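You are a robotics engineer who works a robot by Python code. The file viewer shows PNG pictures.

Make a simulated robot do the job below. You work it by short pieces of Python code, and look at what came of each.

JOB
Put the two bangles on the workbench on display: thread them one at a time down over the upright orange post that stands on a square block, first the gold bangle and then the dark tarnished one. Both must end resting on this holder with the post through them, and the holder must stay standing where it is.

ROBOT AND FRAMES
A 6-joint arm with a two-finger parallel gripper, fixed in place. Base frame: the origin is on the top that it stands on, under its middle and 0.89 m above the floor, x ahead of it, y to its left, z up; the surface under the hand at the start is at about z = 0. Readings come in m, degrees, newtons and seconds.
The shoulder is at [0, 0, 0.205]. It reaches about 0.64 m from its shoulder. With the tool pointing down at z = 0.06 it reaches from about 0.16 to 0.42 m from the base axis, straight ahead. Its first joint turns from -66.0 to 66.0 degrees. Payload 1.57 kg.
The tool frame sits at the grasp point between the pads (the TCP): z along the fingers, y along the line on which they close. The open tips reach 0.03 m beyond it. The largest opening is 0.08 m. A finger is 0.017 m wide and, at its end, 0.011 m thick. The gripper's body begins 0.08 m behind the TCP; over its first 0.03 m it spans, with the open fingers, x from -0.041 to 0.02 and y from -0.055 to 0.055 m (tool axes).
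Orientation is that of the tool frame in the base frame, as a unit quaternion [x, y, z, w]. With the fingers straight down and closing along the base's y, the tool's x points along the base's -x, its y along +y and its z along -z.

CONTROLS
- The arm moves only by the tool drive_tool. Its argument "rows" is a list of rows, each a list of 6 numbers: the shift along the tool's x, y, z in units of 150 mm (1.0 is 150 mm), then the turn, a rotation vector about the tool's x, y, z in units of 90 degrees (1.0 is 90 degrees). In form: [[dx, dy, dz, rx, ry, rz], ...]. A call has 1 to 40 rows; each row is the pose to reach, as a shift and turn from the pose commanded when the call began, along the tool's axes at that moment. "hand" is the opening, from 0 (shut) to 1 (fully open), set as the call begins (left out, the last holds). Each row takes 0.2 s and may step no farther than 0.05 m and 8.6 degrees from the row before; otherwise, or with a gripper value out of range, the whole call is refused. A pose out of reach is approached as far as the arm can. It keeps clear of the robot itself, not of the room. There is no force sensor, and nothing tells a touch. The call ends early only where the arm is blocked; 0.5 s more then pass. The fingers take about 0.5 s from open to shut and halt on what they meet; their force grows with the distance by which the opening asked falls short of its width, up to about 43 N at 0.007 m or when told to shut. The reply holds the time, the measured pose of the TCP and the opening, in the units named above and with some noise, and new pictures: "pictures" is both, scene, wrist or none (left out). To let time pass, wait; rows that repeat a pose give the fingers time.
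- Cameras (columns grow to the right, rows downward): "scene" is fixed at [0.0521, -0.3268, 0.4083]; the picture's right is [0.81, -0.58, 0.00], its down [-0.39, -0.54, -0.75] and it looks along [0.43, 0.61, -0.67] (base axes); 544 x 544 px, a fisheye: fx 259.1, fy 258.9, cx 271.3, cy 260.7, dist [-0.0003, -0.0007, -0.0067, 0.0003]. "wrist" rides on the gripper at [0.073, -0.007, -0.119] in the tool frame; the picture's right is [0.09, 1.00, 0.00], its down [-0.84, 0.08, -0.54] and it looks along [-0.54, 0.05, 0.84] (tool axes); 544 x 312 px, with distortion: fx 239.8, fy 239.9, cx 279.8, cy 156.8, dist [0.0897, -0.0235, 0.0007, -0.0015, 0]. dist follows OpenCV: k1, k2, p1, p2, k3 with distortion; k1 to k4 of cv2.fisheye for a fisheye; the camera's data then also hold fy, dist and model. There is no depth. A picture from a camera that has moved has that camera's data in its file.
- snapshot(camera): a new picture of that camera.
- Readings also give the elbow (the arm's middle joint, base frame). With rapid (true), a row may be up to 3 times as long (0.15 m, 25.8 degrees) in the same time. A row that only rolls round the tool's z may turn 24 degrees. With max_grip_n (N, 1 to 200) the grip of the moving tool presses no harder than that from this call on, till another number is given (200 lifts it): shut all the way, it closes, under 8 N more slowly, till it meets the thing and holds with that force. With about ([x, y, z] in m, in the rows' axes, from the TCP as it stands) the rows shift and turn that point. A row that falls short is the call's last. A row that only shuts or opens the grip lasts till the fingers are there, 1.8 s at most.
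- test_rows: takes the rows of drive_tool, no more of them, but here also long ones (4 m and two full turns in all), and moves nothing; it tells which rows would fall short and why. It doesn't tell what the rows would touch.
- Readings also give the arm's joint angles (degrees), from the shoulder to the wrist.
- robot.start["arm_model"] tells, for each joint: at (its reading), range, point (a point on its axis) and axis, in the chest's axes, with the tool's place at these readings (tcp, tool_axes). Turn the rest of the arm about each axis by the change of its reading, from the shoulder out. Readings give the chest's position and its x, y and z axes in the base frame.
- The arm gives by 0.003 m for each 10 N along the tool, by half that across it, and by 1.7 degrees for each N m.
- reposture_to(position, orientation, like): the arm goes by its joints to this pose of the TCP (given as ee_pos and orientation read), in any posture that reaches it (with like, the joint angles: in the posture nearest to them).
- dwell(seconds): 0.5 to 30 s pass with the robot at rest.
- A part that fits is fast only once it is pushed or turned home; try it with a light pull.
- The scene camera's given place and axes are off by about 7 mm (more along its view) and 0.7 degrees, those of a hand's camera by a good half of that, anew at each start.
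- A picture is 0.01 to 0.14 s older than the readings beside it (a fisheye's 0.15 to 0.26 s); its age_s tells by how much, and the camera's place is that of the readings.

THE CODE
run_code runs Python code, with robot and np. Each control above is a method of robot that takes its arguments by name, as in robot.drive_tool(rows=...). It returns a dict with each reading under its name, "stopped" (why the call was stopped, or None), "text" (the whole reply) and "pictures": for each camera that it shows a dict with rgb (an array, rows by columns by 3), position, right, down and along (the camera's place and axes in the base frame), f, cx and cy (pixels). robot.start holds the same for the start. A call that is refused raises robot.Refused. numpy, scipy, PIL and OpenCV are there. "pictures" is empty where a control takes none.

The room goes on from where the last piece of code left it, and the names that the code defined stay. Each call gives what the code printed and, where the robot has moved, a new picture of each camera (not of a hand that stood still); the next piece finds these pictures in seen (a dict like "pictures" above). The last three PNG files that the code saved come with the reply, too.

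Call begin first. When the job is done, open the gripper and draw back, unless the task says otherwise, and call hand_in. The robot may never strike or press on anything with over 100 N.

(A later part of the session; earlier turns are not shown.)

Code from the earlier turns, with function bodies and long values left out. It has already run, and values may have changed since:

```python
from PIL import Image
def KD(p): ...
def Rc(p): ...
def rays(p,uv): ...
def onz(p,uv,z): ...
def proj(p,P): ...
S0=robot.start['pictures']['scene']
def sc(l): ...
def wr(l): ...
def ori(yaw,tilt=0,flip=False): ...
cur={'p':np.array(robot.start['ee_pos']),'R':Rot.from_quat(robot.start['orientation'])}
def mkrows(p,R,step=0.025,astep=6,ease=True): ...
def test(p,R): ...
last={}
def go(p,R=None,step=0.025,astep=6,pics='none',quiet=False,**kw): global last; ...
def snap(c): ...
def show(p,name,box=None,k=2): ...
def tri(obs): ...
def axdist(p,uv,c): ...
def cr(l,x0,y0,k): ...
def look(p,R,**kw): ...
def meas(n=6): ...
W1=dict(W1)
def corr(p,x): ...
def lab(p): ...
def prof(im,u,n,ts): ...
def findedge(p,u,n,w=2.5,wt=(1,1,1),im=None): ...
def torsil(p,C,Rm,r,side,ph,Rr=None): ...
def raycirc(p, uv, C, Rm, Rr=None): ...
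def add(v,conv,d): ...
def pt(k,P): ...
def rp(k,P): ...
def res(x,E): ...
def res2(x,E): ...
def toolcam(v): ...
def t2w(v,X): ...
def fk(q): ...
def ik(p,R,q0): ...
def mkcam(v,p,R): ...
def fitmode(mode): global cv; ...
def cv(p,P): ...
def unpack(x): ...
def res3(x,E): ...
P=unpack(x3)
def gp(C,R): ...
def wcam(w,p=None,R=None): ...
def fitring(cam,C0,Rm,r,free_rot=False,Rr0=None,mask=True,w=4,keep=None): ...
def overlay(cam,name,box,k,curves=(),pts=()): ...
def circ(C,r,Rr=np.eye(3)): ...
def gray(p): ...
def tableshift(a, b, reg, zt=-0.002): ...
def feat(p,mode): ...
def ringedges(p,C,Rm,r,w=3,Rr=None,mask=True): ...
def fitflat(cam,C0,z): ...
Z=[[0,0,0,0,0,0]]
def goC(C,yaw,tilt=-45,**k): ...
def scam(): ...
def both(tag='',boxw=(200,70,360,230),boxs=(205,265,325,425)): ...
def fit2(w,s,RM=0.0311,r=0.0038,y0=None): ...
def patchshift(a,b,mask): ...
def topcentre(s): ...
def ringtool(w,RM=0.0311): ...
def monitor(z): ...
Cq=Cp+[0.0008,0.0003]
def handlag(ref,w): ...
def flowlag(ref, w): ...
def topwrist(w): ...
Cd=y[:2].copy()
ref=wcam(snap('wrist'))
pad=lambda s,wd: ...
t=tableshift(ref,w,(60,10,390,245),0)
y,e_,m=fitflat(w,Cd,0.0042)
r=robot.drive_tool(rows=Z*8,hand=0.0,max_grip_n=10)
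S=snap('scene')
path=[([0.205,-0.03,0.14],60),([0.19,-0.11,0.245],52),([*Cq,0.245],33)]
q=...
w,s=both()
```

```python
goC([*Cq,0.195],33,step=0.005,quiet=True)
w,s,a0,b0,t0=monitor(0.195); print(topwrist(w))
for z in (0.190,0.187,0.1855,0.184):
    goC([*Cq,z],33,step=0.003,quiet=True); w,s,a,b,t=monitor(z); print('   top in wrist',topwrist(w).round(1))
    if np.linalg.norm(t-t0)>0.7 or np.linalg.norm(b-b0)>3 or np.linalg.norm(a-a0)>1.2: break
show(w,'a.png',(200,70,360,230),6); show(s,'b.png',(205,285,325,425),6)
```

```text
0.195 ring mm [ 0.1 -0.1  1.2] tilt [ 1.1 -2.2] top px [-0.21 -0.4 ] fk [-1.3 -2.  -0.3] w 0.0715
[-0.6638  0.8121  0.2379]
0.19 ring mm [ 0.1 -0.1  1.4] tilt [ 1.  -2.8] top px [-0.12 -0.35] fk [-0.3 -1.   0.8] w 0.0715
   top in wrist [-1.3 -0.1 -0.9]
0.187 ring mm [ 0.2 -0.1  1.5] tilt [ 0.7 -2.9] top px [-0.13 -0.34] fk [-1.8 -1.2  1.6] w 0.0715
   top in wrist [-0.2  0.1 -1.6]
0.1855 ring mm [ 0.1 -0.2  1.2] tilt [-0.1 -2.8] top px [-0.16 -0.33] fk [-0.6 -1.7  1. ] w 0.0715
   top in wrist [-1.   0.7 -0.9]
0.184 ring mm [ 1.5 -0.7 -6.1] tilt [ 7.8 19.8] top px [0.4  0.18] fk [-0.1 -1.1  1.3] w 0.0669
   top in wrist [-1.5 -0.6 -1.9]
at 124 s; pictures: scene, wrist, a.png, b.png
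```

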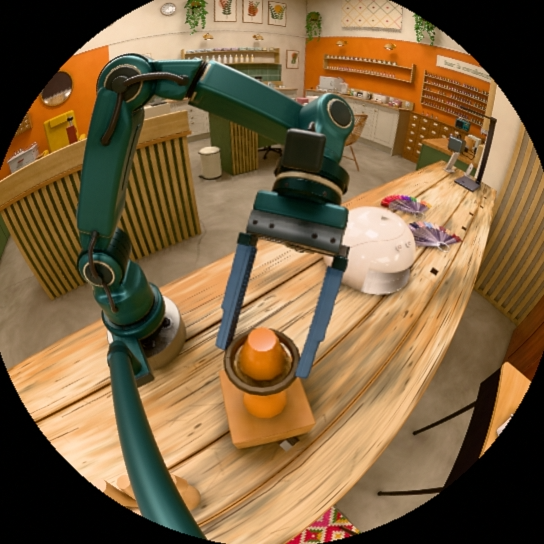

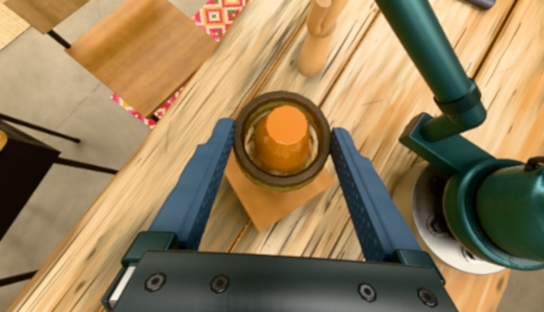

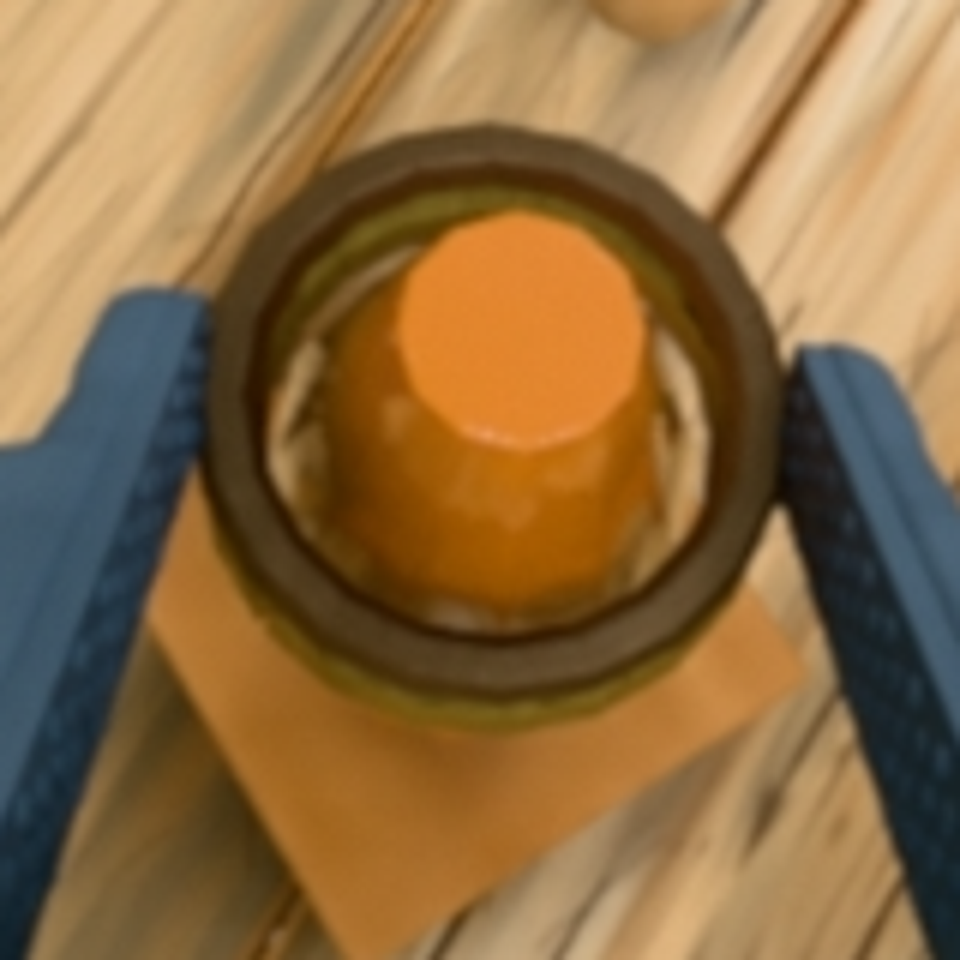

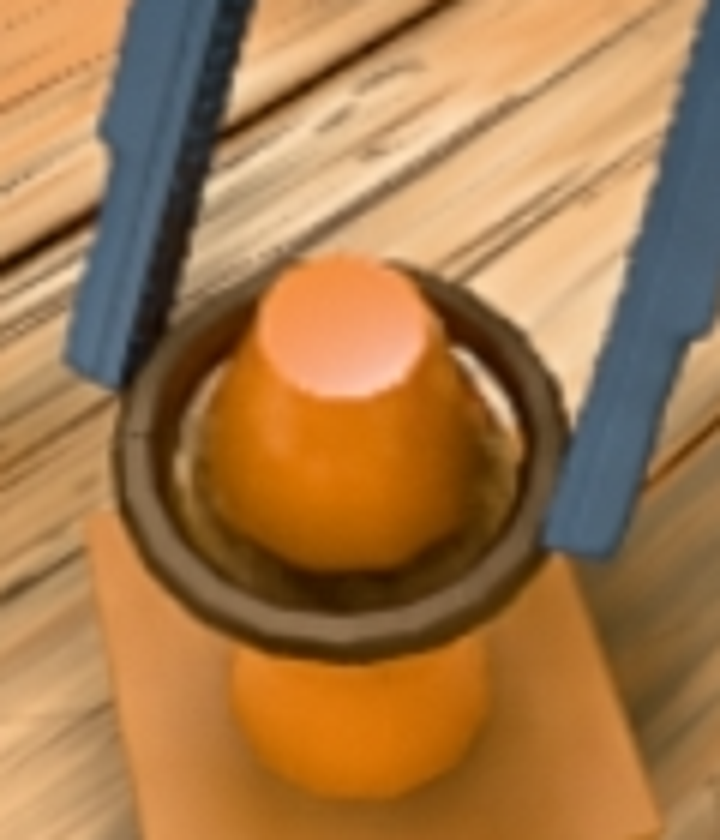

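```python
r=robot.drive_tool(rows=Z*5,hand=1.0); print(r['width'])
robot.dwell(seconds=1); w=wcam(snap('wrist')); show(w,'a.png',(200,70,360,230),5)
go(cur['p']+cur['R'].apply([0,0,-0.03]),step=0.005)
go(cur['p']+cur['R'].apply([0,0,-0.04]),step=0.01); robot.dwell(seconds=1)
w=wcam(snap('wrist')); s=scam(); show(w,'b.png',(200,30,360,190),5); show(s,'c.png',(205,305,325,455),6); print(topcentre(s))
```

```text
0.0799
t 128.4 pos [0.1406, -0.2069, 0.2286] err [-0.0012 -0.0006  0.0003] ang [-0.1  0.2 -0.1] w 0.0799 q [18.4, 19.6, 0.0, 93.0, -34.0, 98.0, -46.9]
t 129.8 pos [0.165, -0.1913, 0.2568] err [-0.0005 -0.0004  0.0002] ang [-0.1  0.2 -0.1] w 0.0799 q [14.3, 23.4, 0.0, 78.9, -33.3, 108.8, -49.4]
[0.3961 0.1166]
at 131 s; pictures: scene, wrist, a.png, b.png, c.png
```

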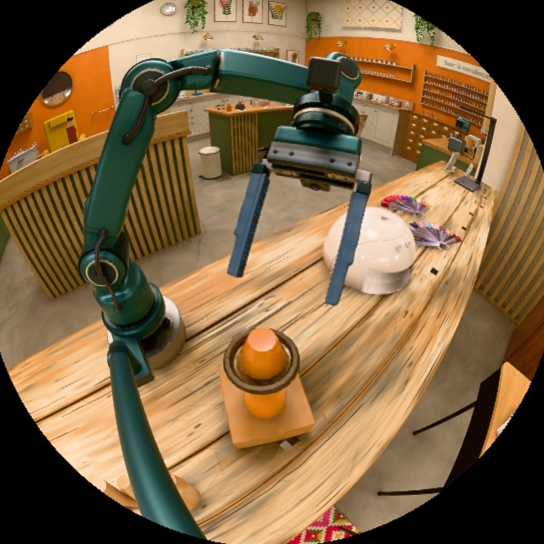

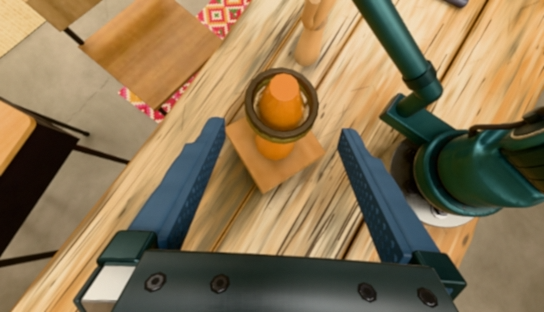

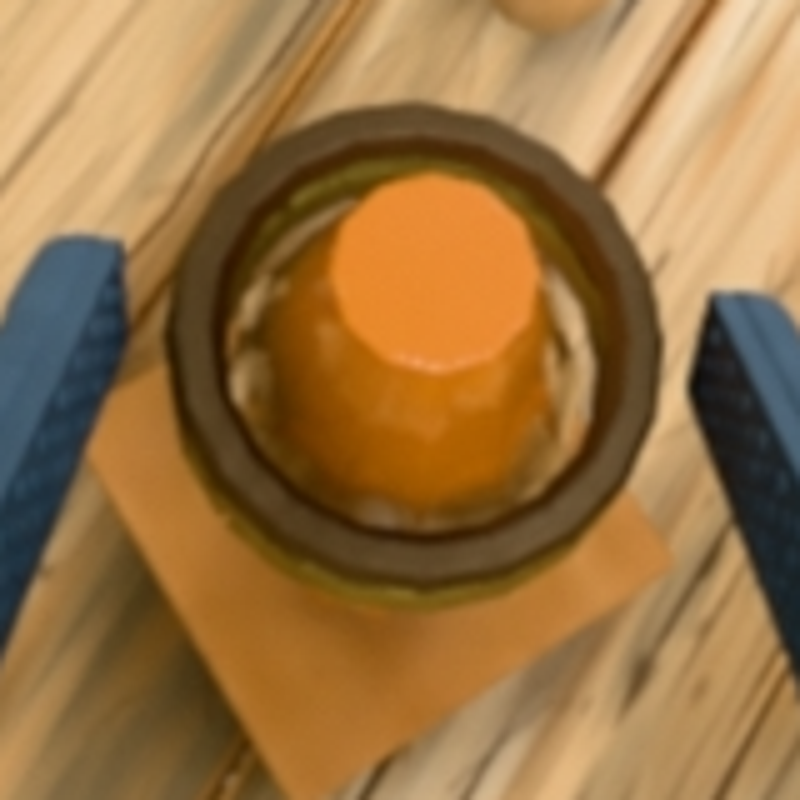

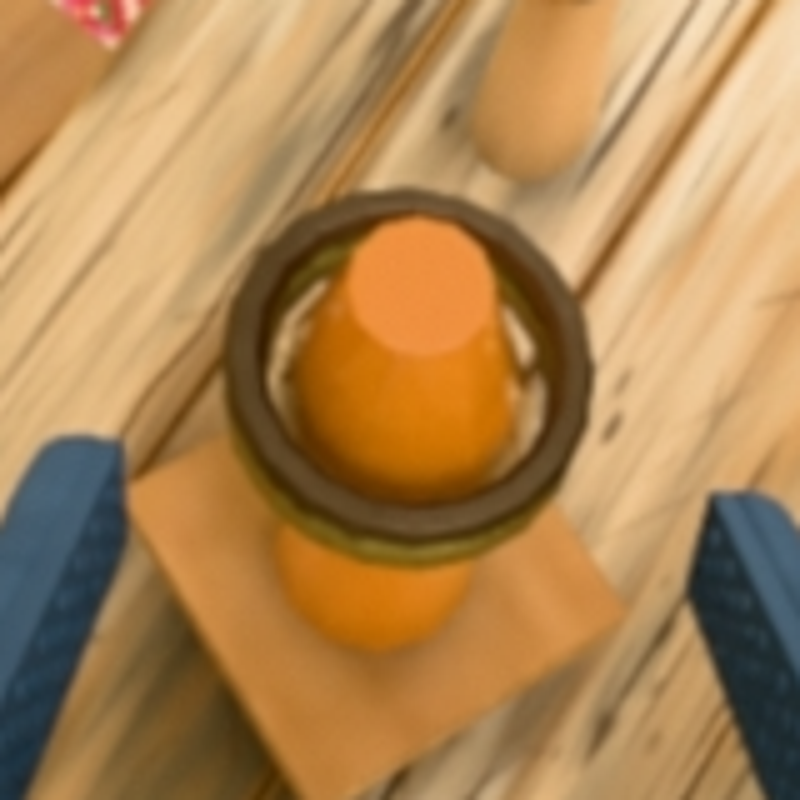

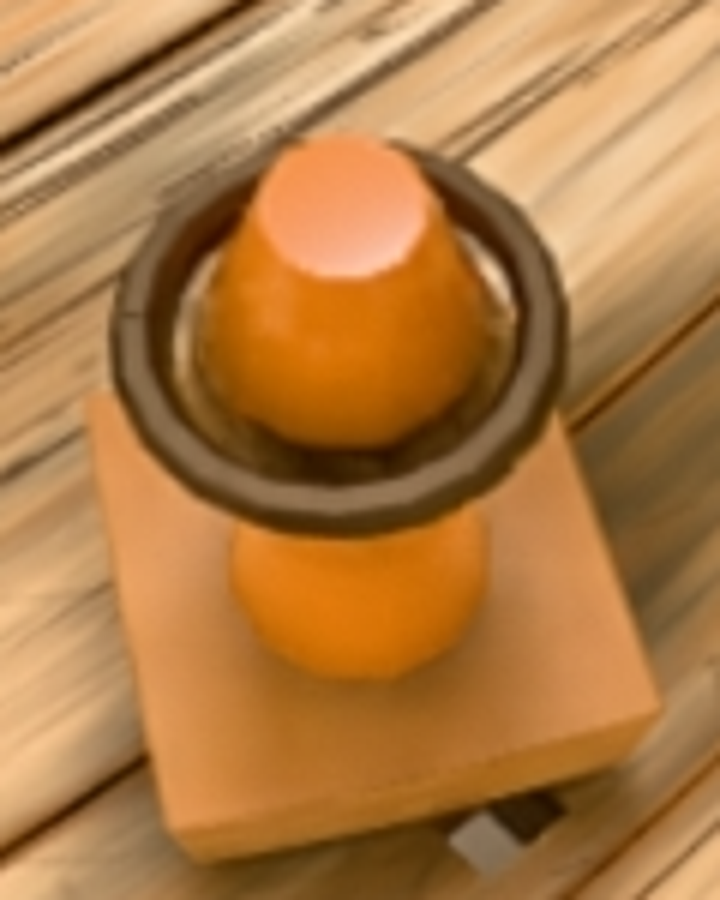

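```python
go([0.22,-0.10,0.27],ori(30,-25),step=0.015,astep=4)
go([0.22,-0.06,0.27],ori(-20,0),astep=5)
go([0.22,-0.06,0.27],ori(-110,20),astep=5)
robot.dwell(seconds=0.5); w1=snap('wrist'); s1=scam()
robot.dwell(seconds=6); w2=snap('wrist'); s2=scam()
print(topcentre(s1),topcentre(s2),topcentre(corr(S0,P['s'])))
Image.fromarray(np.hstack([W1['rgb'][60:230,190:310],w1['rgb'][60:230,190:310],w2['rgb'][60:230,190:310]])).resize((1800,850),Image.BICUBIC).save('a.png')
Image.fromarray(np.hstack([S0['rgb'][150:544,80:500],s2['rgb'][150:544,80:500]])).resize((1680,788),Image.BICUBIC).save('b.png')
```

```text
!! time_s: 132.2
ee_pos: [0.1988, -0.1346, 0.2633]
orientation: [-0.257, 0.925, -0.079, -0.27]
width: 0.0799
joint angles: [6.9, 22.8, 0.0, 67.1, -21.8, 115.0, -42.8]
elbow: [0.1068, -0.0153, 0.4062]
out of reach, approached as far as the arm can: row 6 (row 6: joint 5 at its end (1 is at the shoulder); short by 0.015 m and 2.0 degrees)
joints allow a turn about the tool's z of: [50.0, -120.0]
chest position: [0.0005, -0.0005, 0.2037]
chest axes: [[1.0, 0.0, 0.0], [0.0, 1.0, 0.0], [0.0, 0.0, 1.0]]
Traceback (most recent call last):
  File "code36", line 2, in <module>
    go([0.22,-0.10,0.27],ori(30,-25),step=0.015,astep=4)
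    ~~^^^^^^^^^^^^^^^^^^^^^^^^^^^^^^^^^^^^^^^^^^^^^^^^^^
  File "code3", line 27, in go
    raise RuntimeError('fell short')
RuntimeError: fell short
at 132 s; pictures: scene, wrist
```

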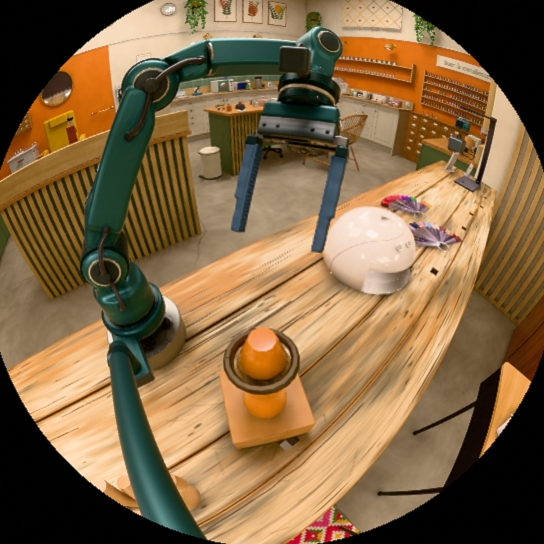

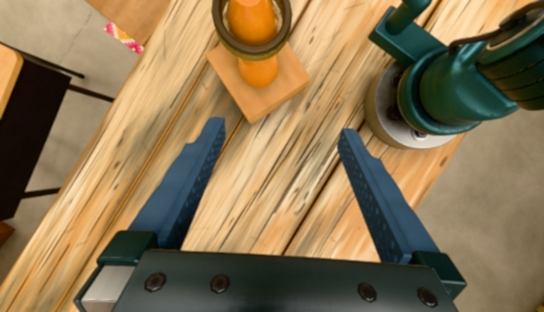

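```python
go([0.21,-0.11,0.235],ori(30,-15),step=0.015,astep=4)
go([0.22,-0.06,0.25],ori(-20,0),astep=5)
go([0.22,-0.06,0.27],ori(-110,20),astep=5)
robot.dwell(seconds=0.5); w1=snap('wrist'); s1=scam()
robot.dwell(seconds=6); w2=snap('wrist'); s2=scam()
print(topcentre(s1),topcentre(s2),topcentre(corr(S0,P['s'])))
Image.fromarray(np.hstack([W1['rgb'][60:230,190:310],w1['rgb'][60:230,190:310],w2['rgb'][60:230,190:310]])).resize((1800,850),Image.BICUBIC).save('a.png')
Image.fromarray(np.hstack([S0['rgb'][150:544,80:500],s2['rgb'][150:544,80:500]])).resize((1680,788),Image.BICUBIC).save('b.png')
```

```text
t 133.8 pos [0.2085, -0.1114, 0.2369] err [-0.0015 -0.0014  0.0019] ang [-0.5 -0.4  0.2] w 0.0799 q [9.9, 12.8, 0.0, 79.4, -9.1, 99.3, -40.2]
t 136.4 pos [0.2173, -0.061, 0.2498] err [-0.0027 -0.001  -0.0002] ang [-0.1 -0.1  0.1] w 0.0799 q [5.7, 1.6, 0.0, 85.4, 0.2, 92.9, 14.5]
t 140.7 pos [0.2186, -0.0625, 0.2709] err [-0.0014 -0.0025  0.0009] ang [-0.1  0.4  0. ] w 0.0799 q [-10.6, 6.4, 0.0, 80.9, -17.2, 102.4, 118.3]
[0.3765 0.0804] [0.3837 0.0467] [-0.2252 -0.5035]
at 147 s; pictures: scene, wrist, a.png, b.png
```

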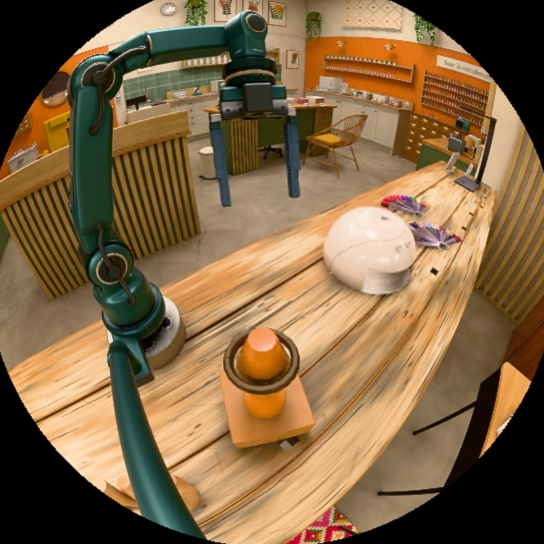

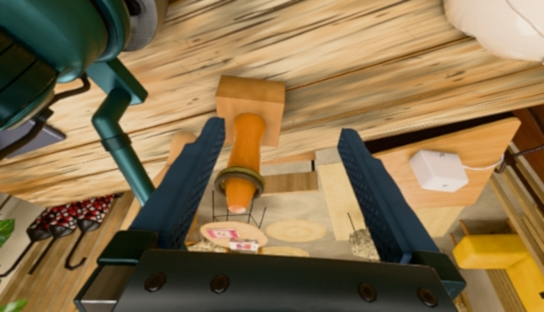

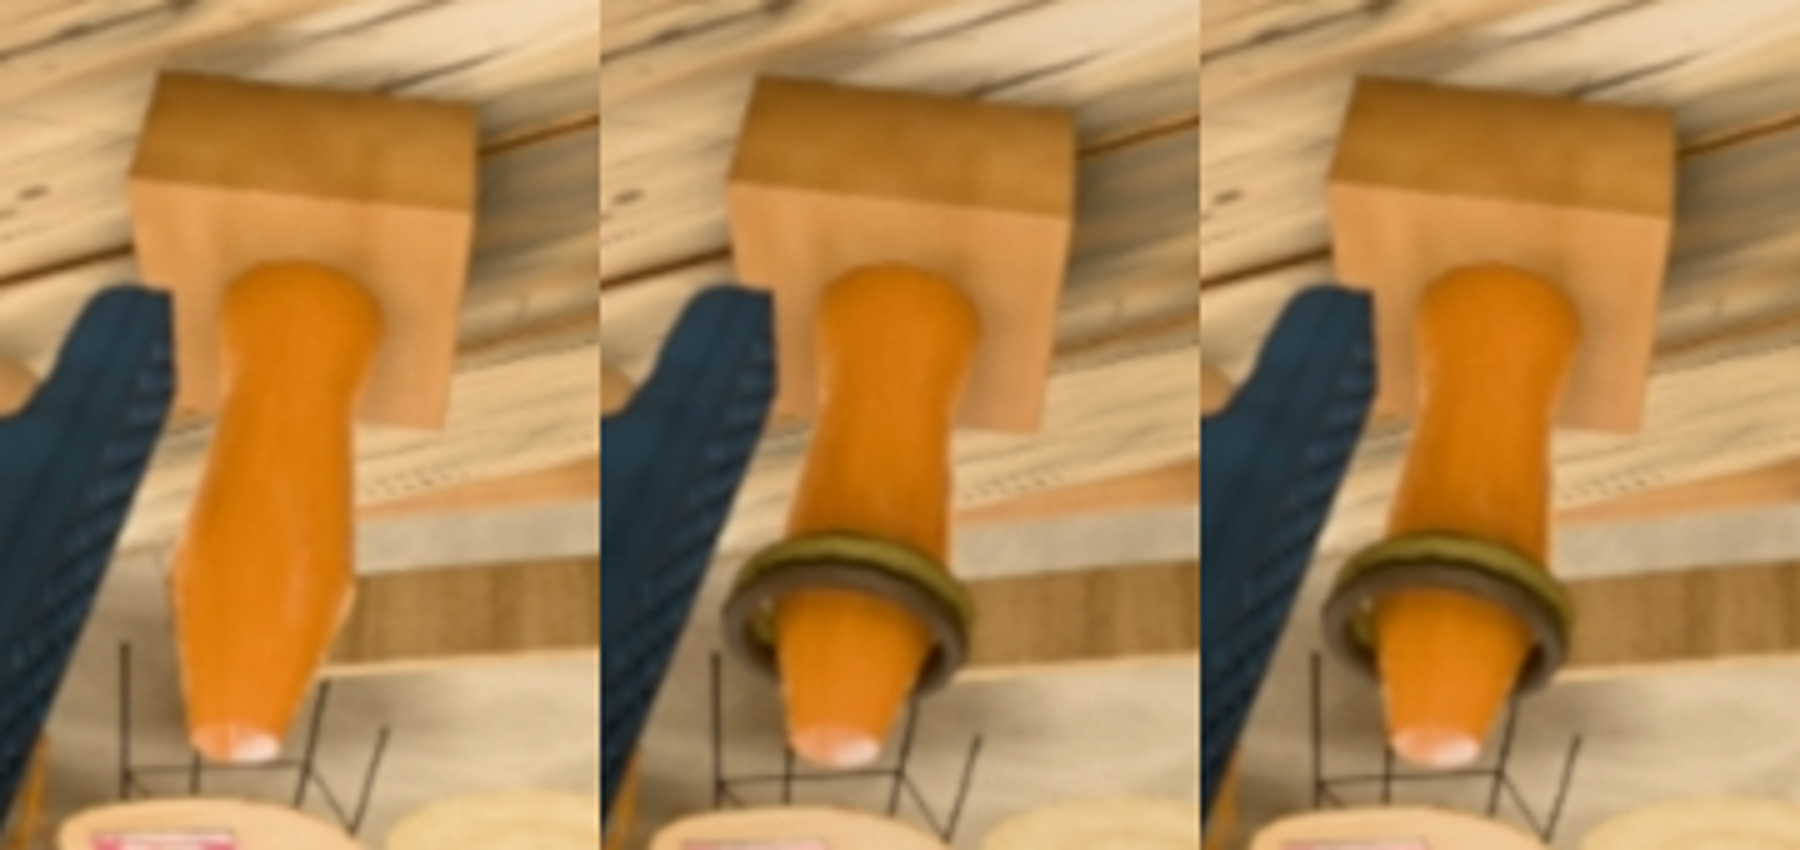

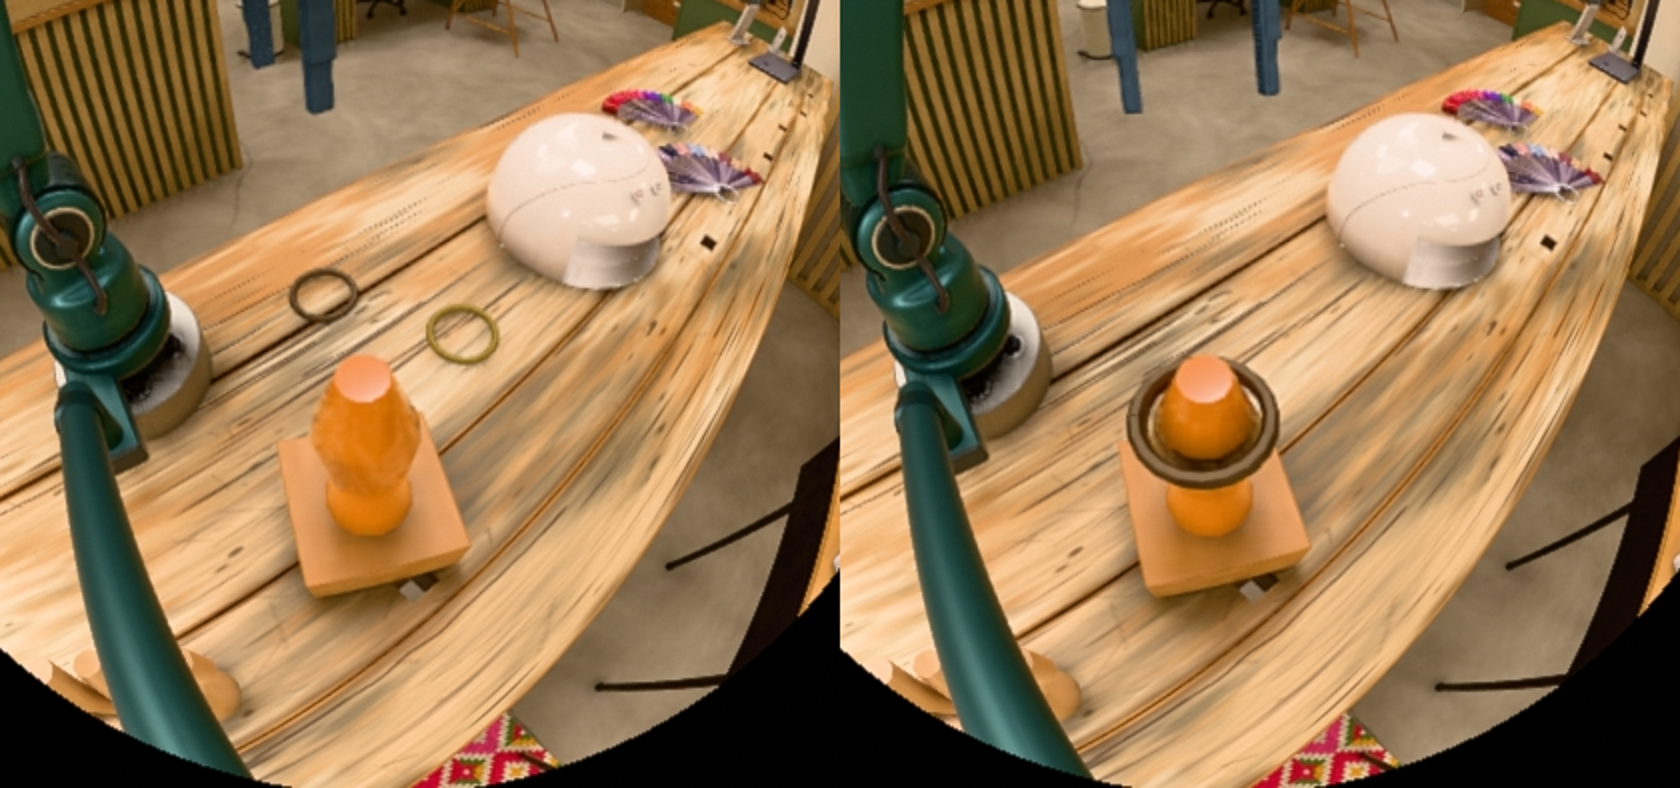

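Request:
hand_in()

```text
Handed in.
```

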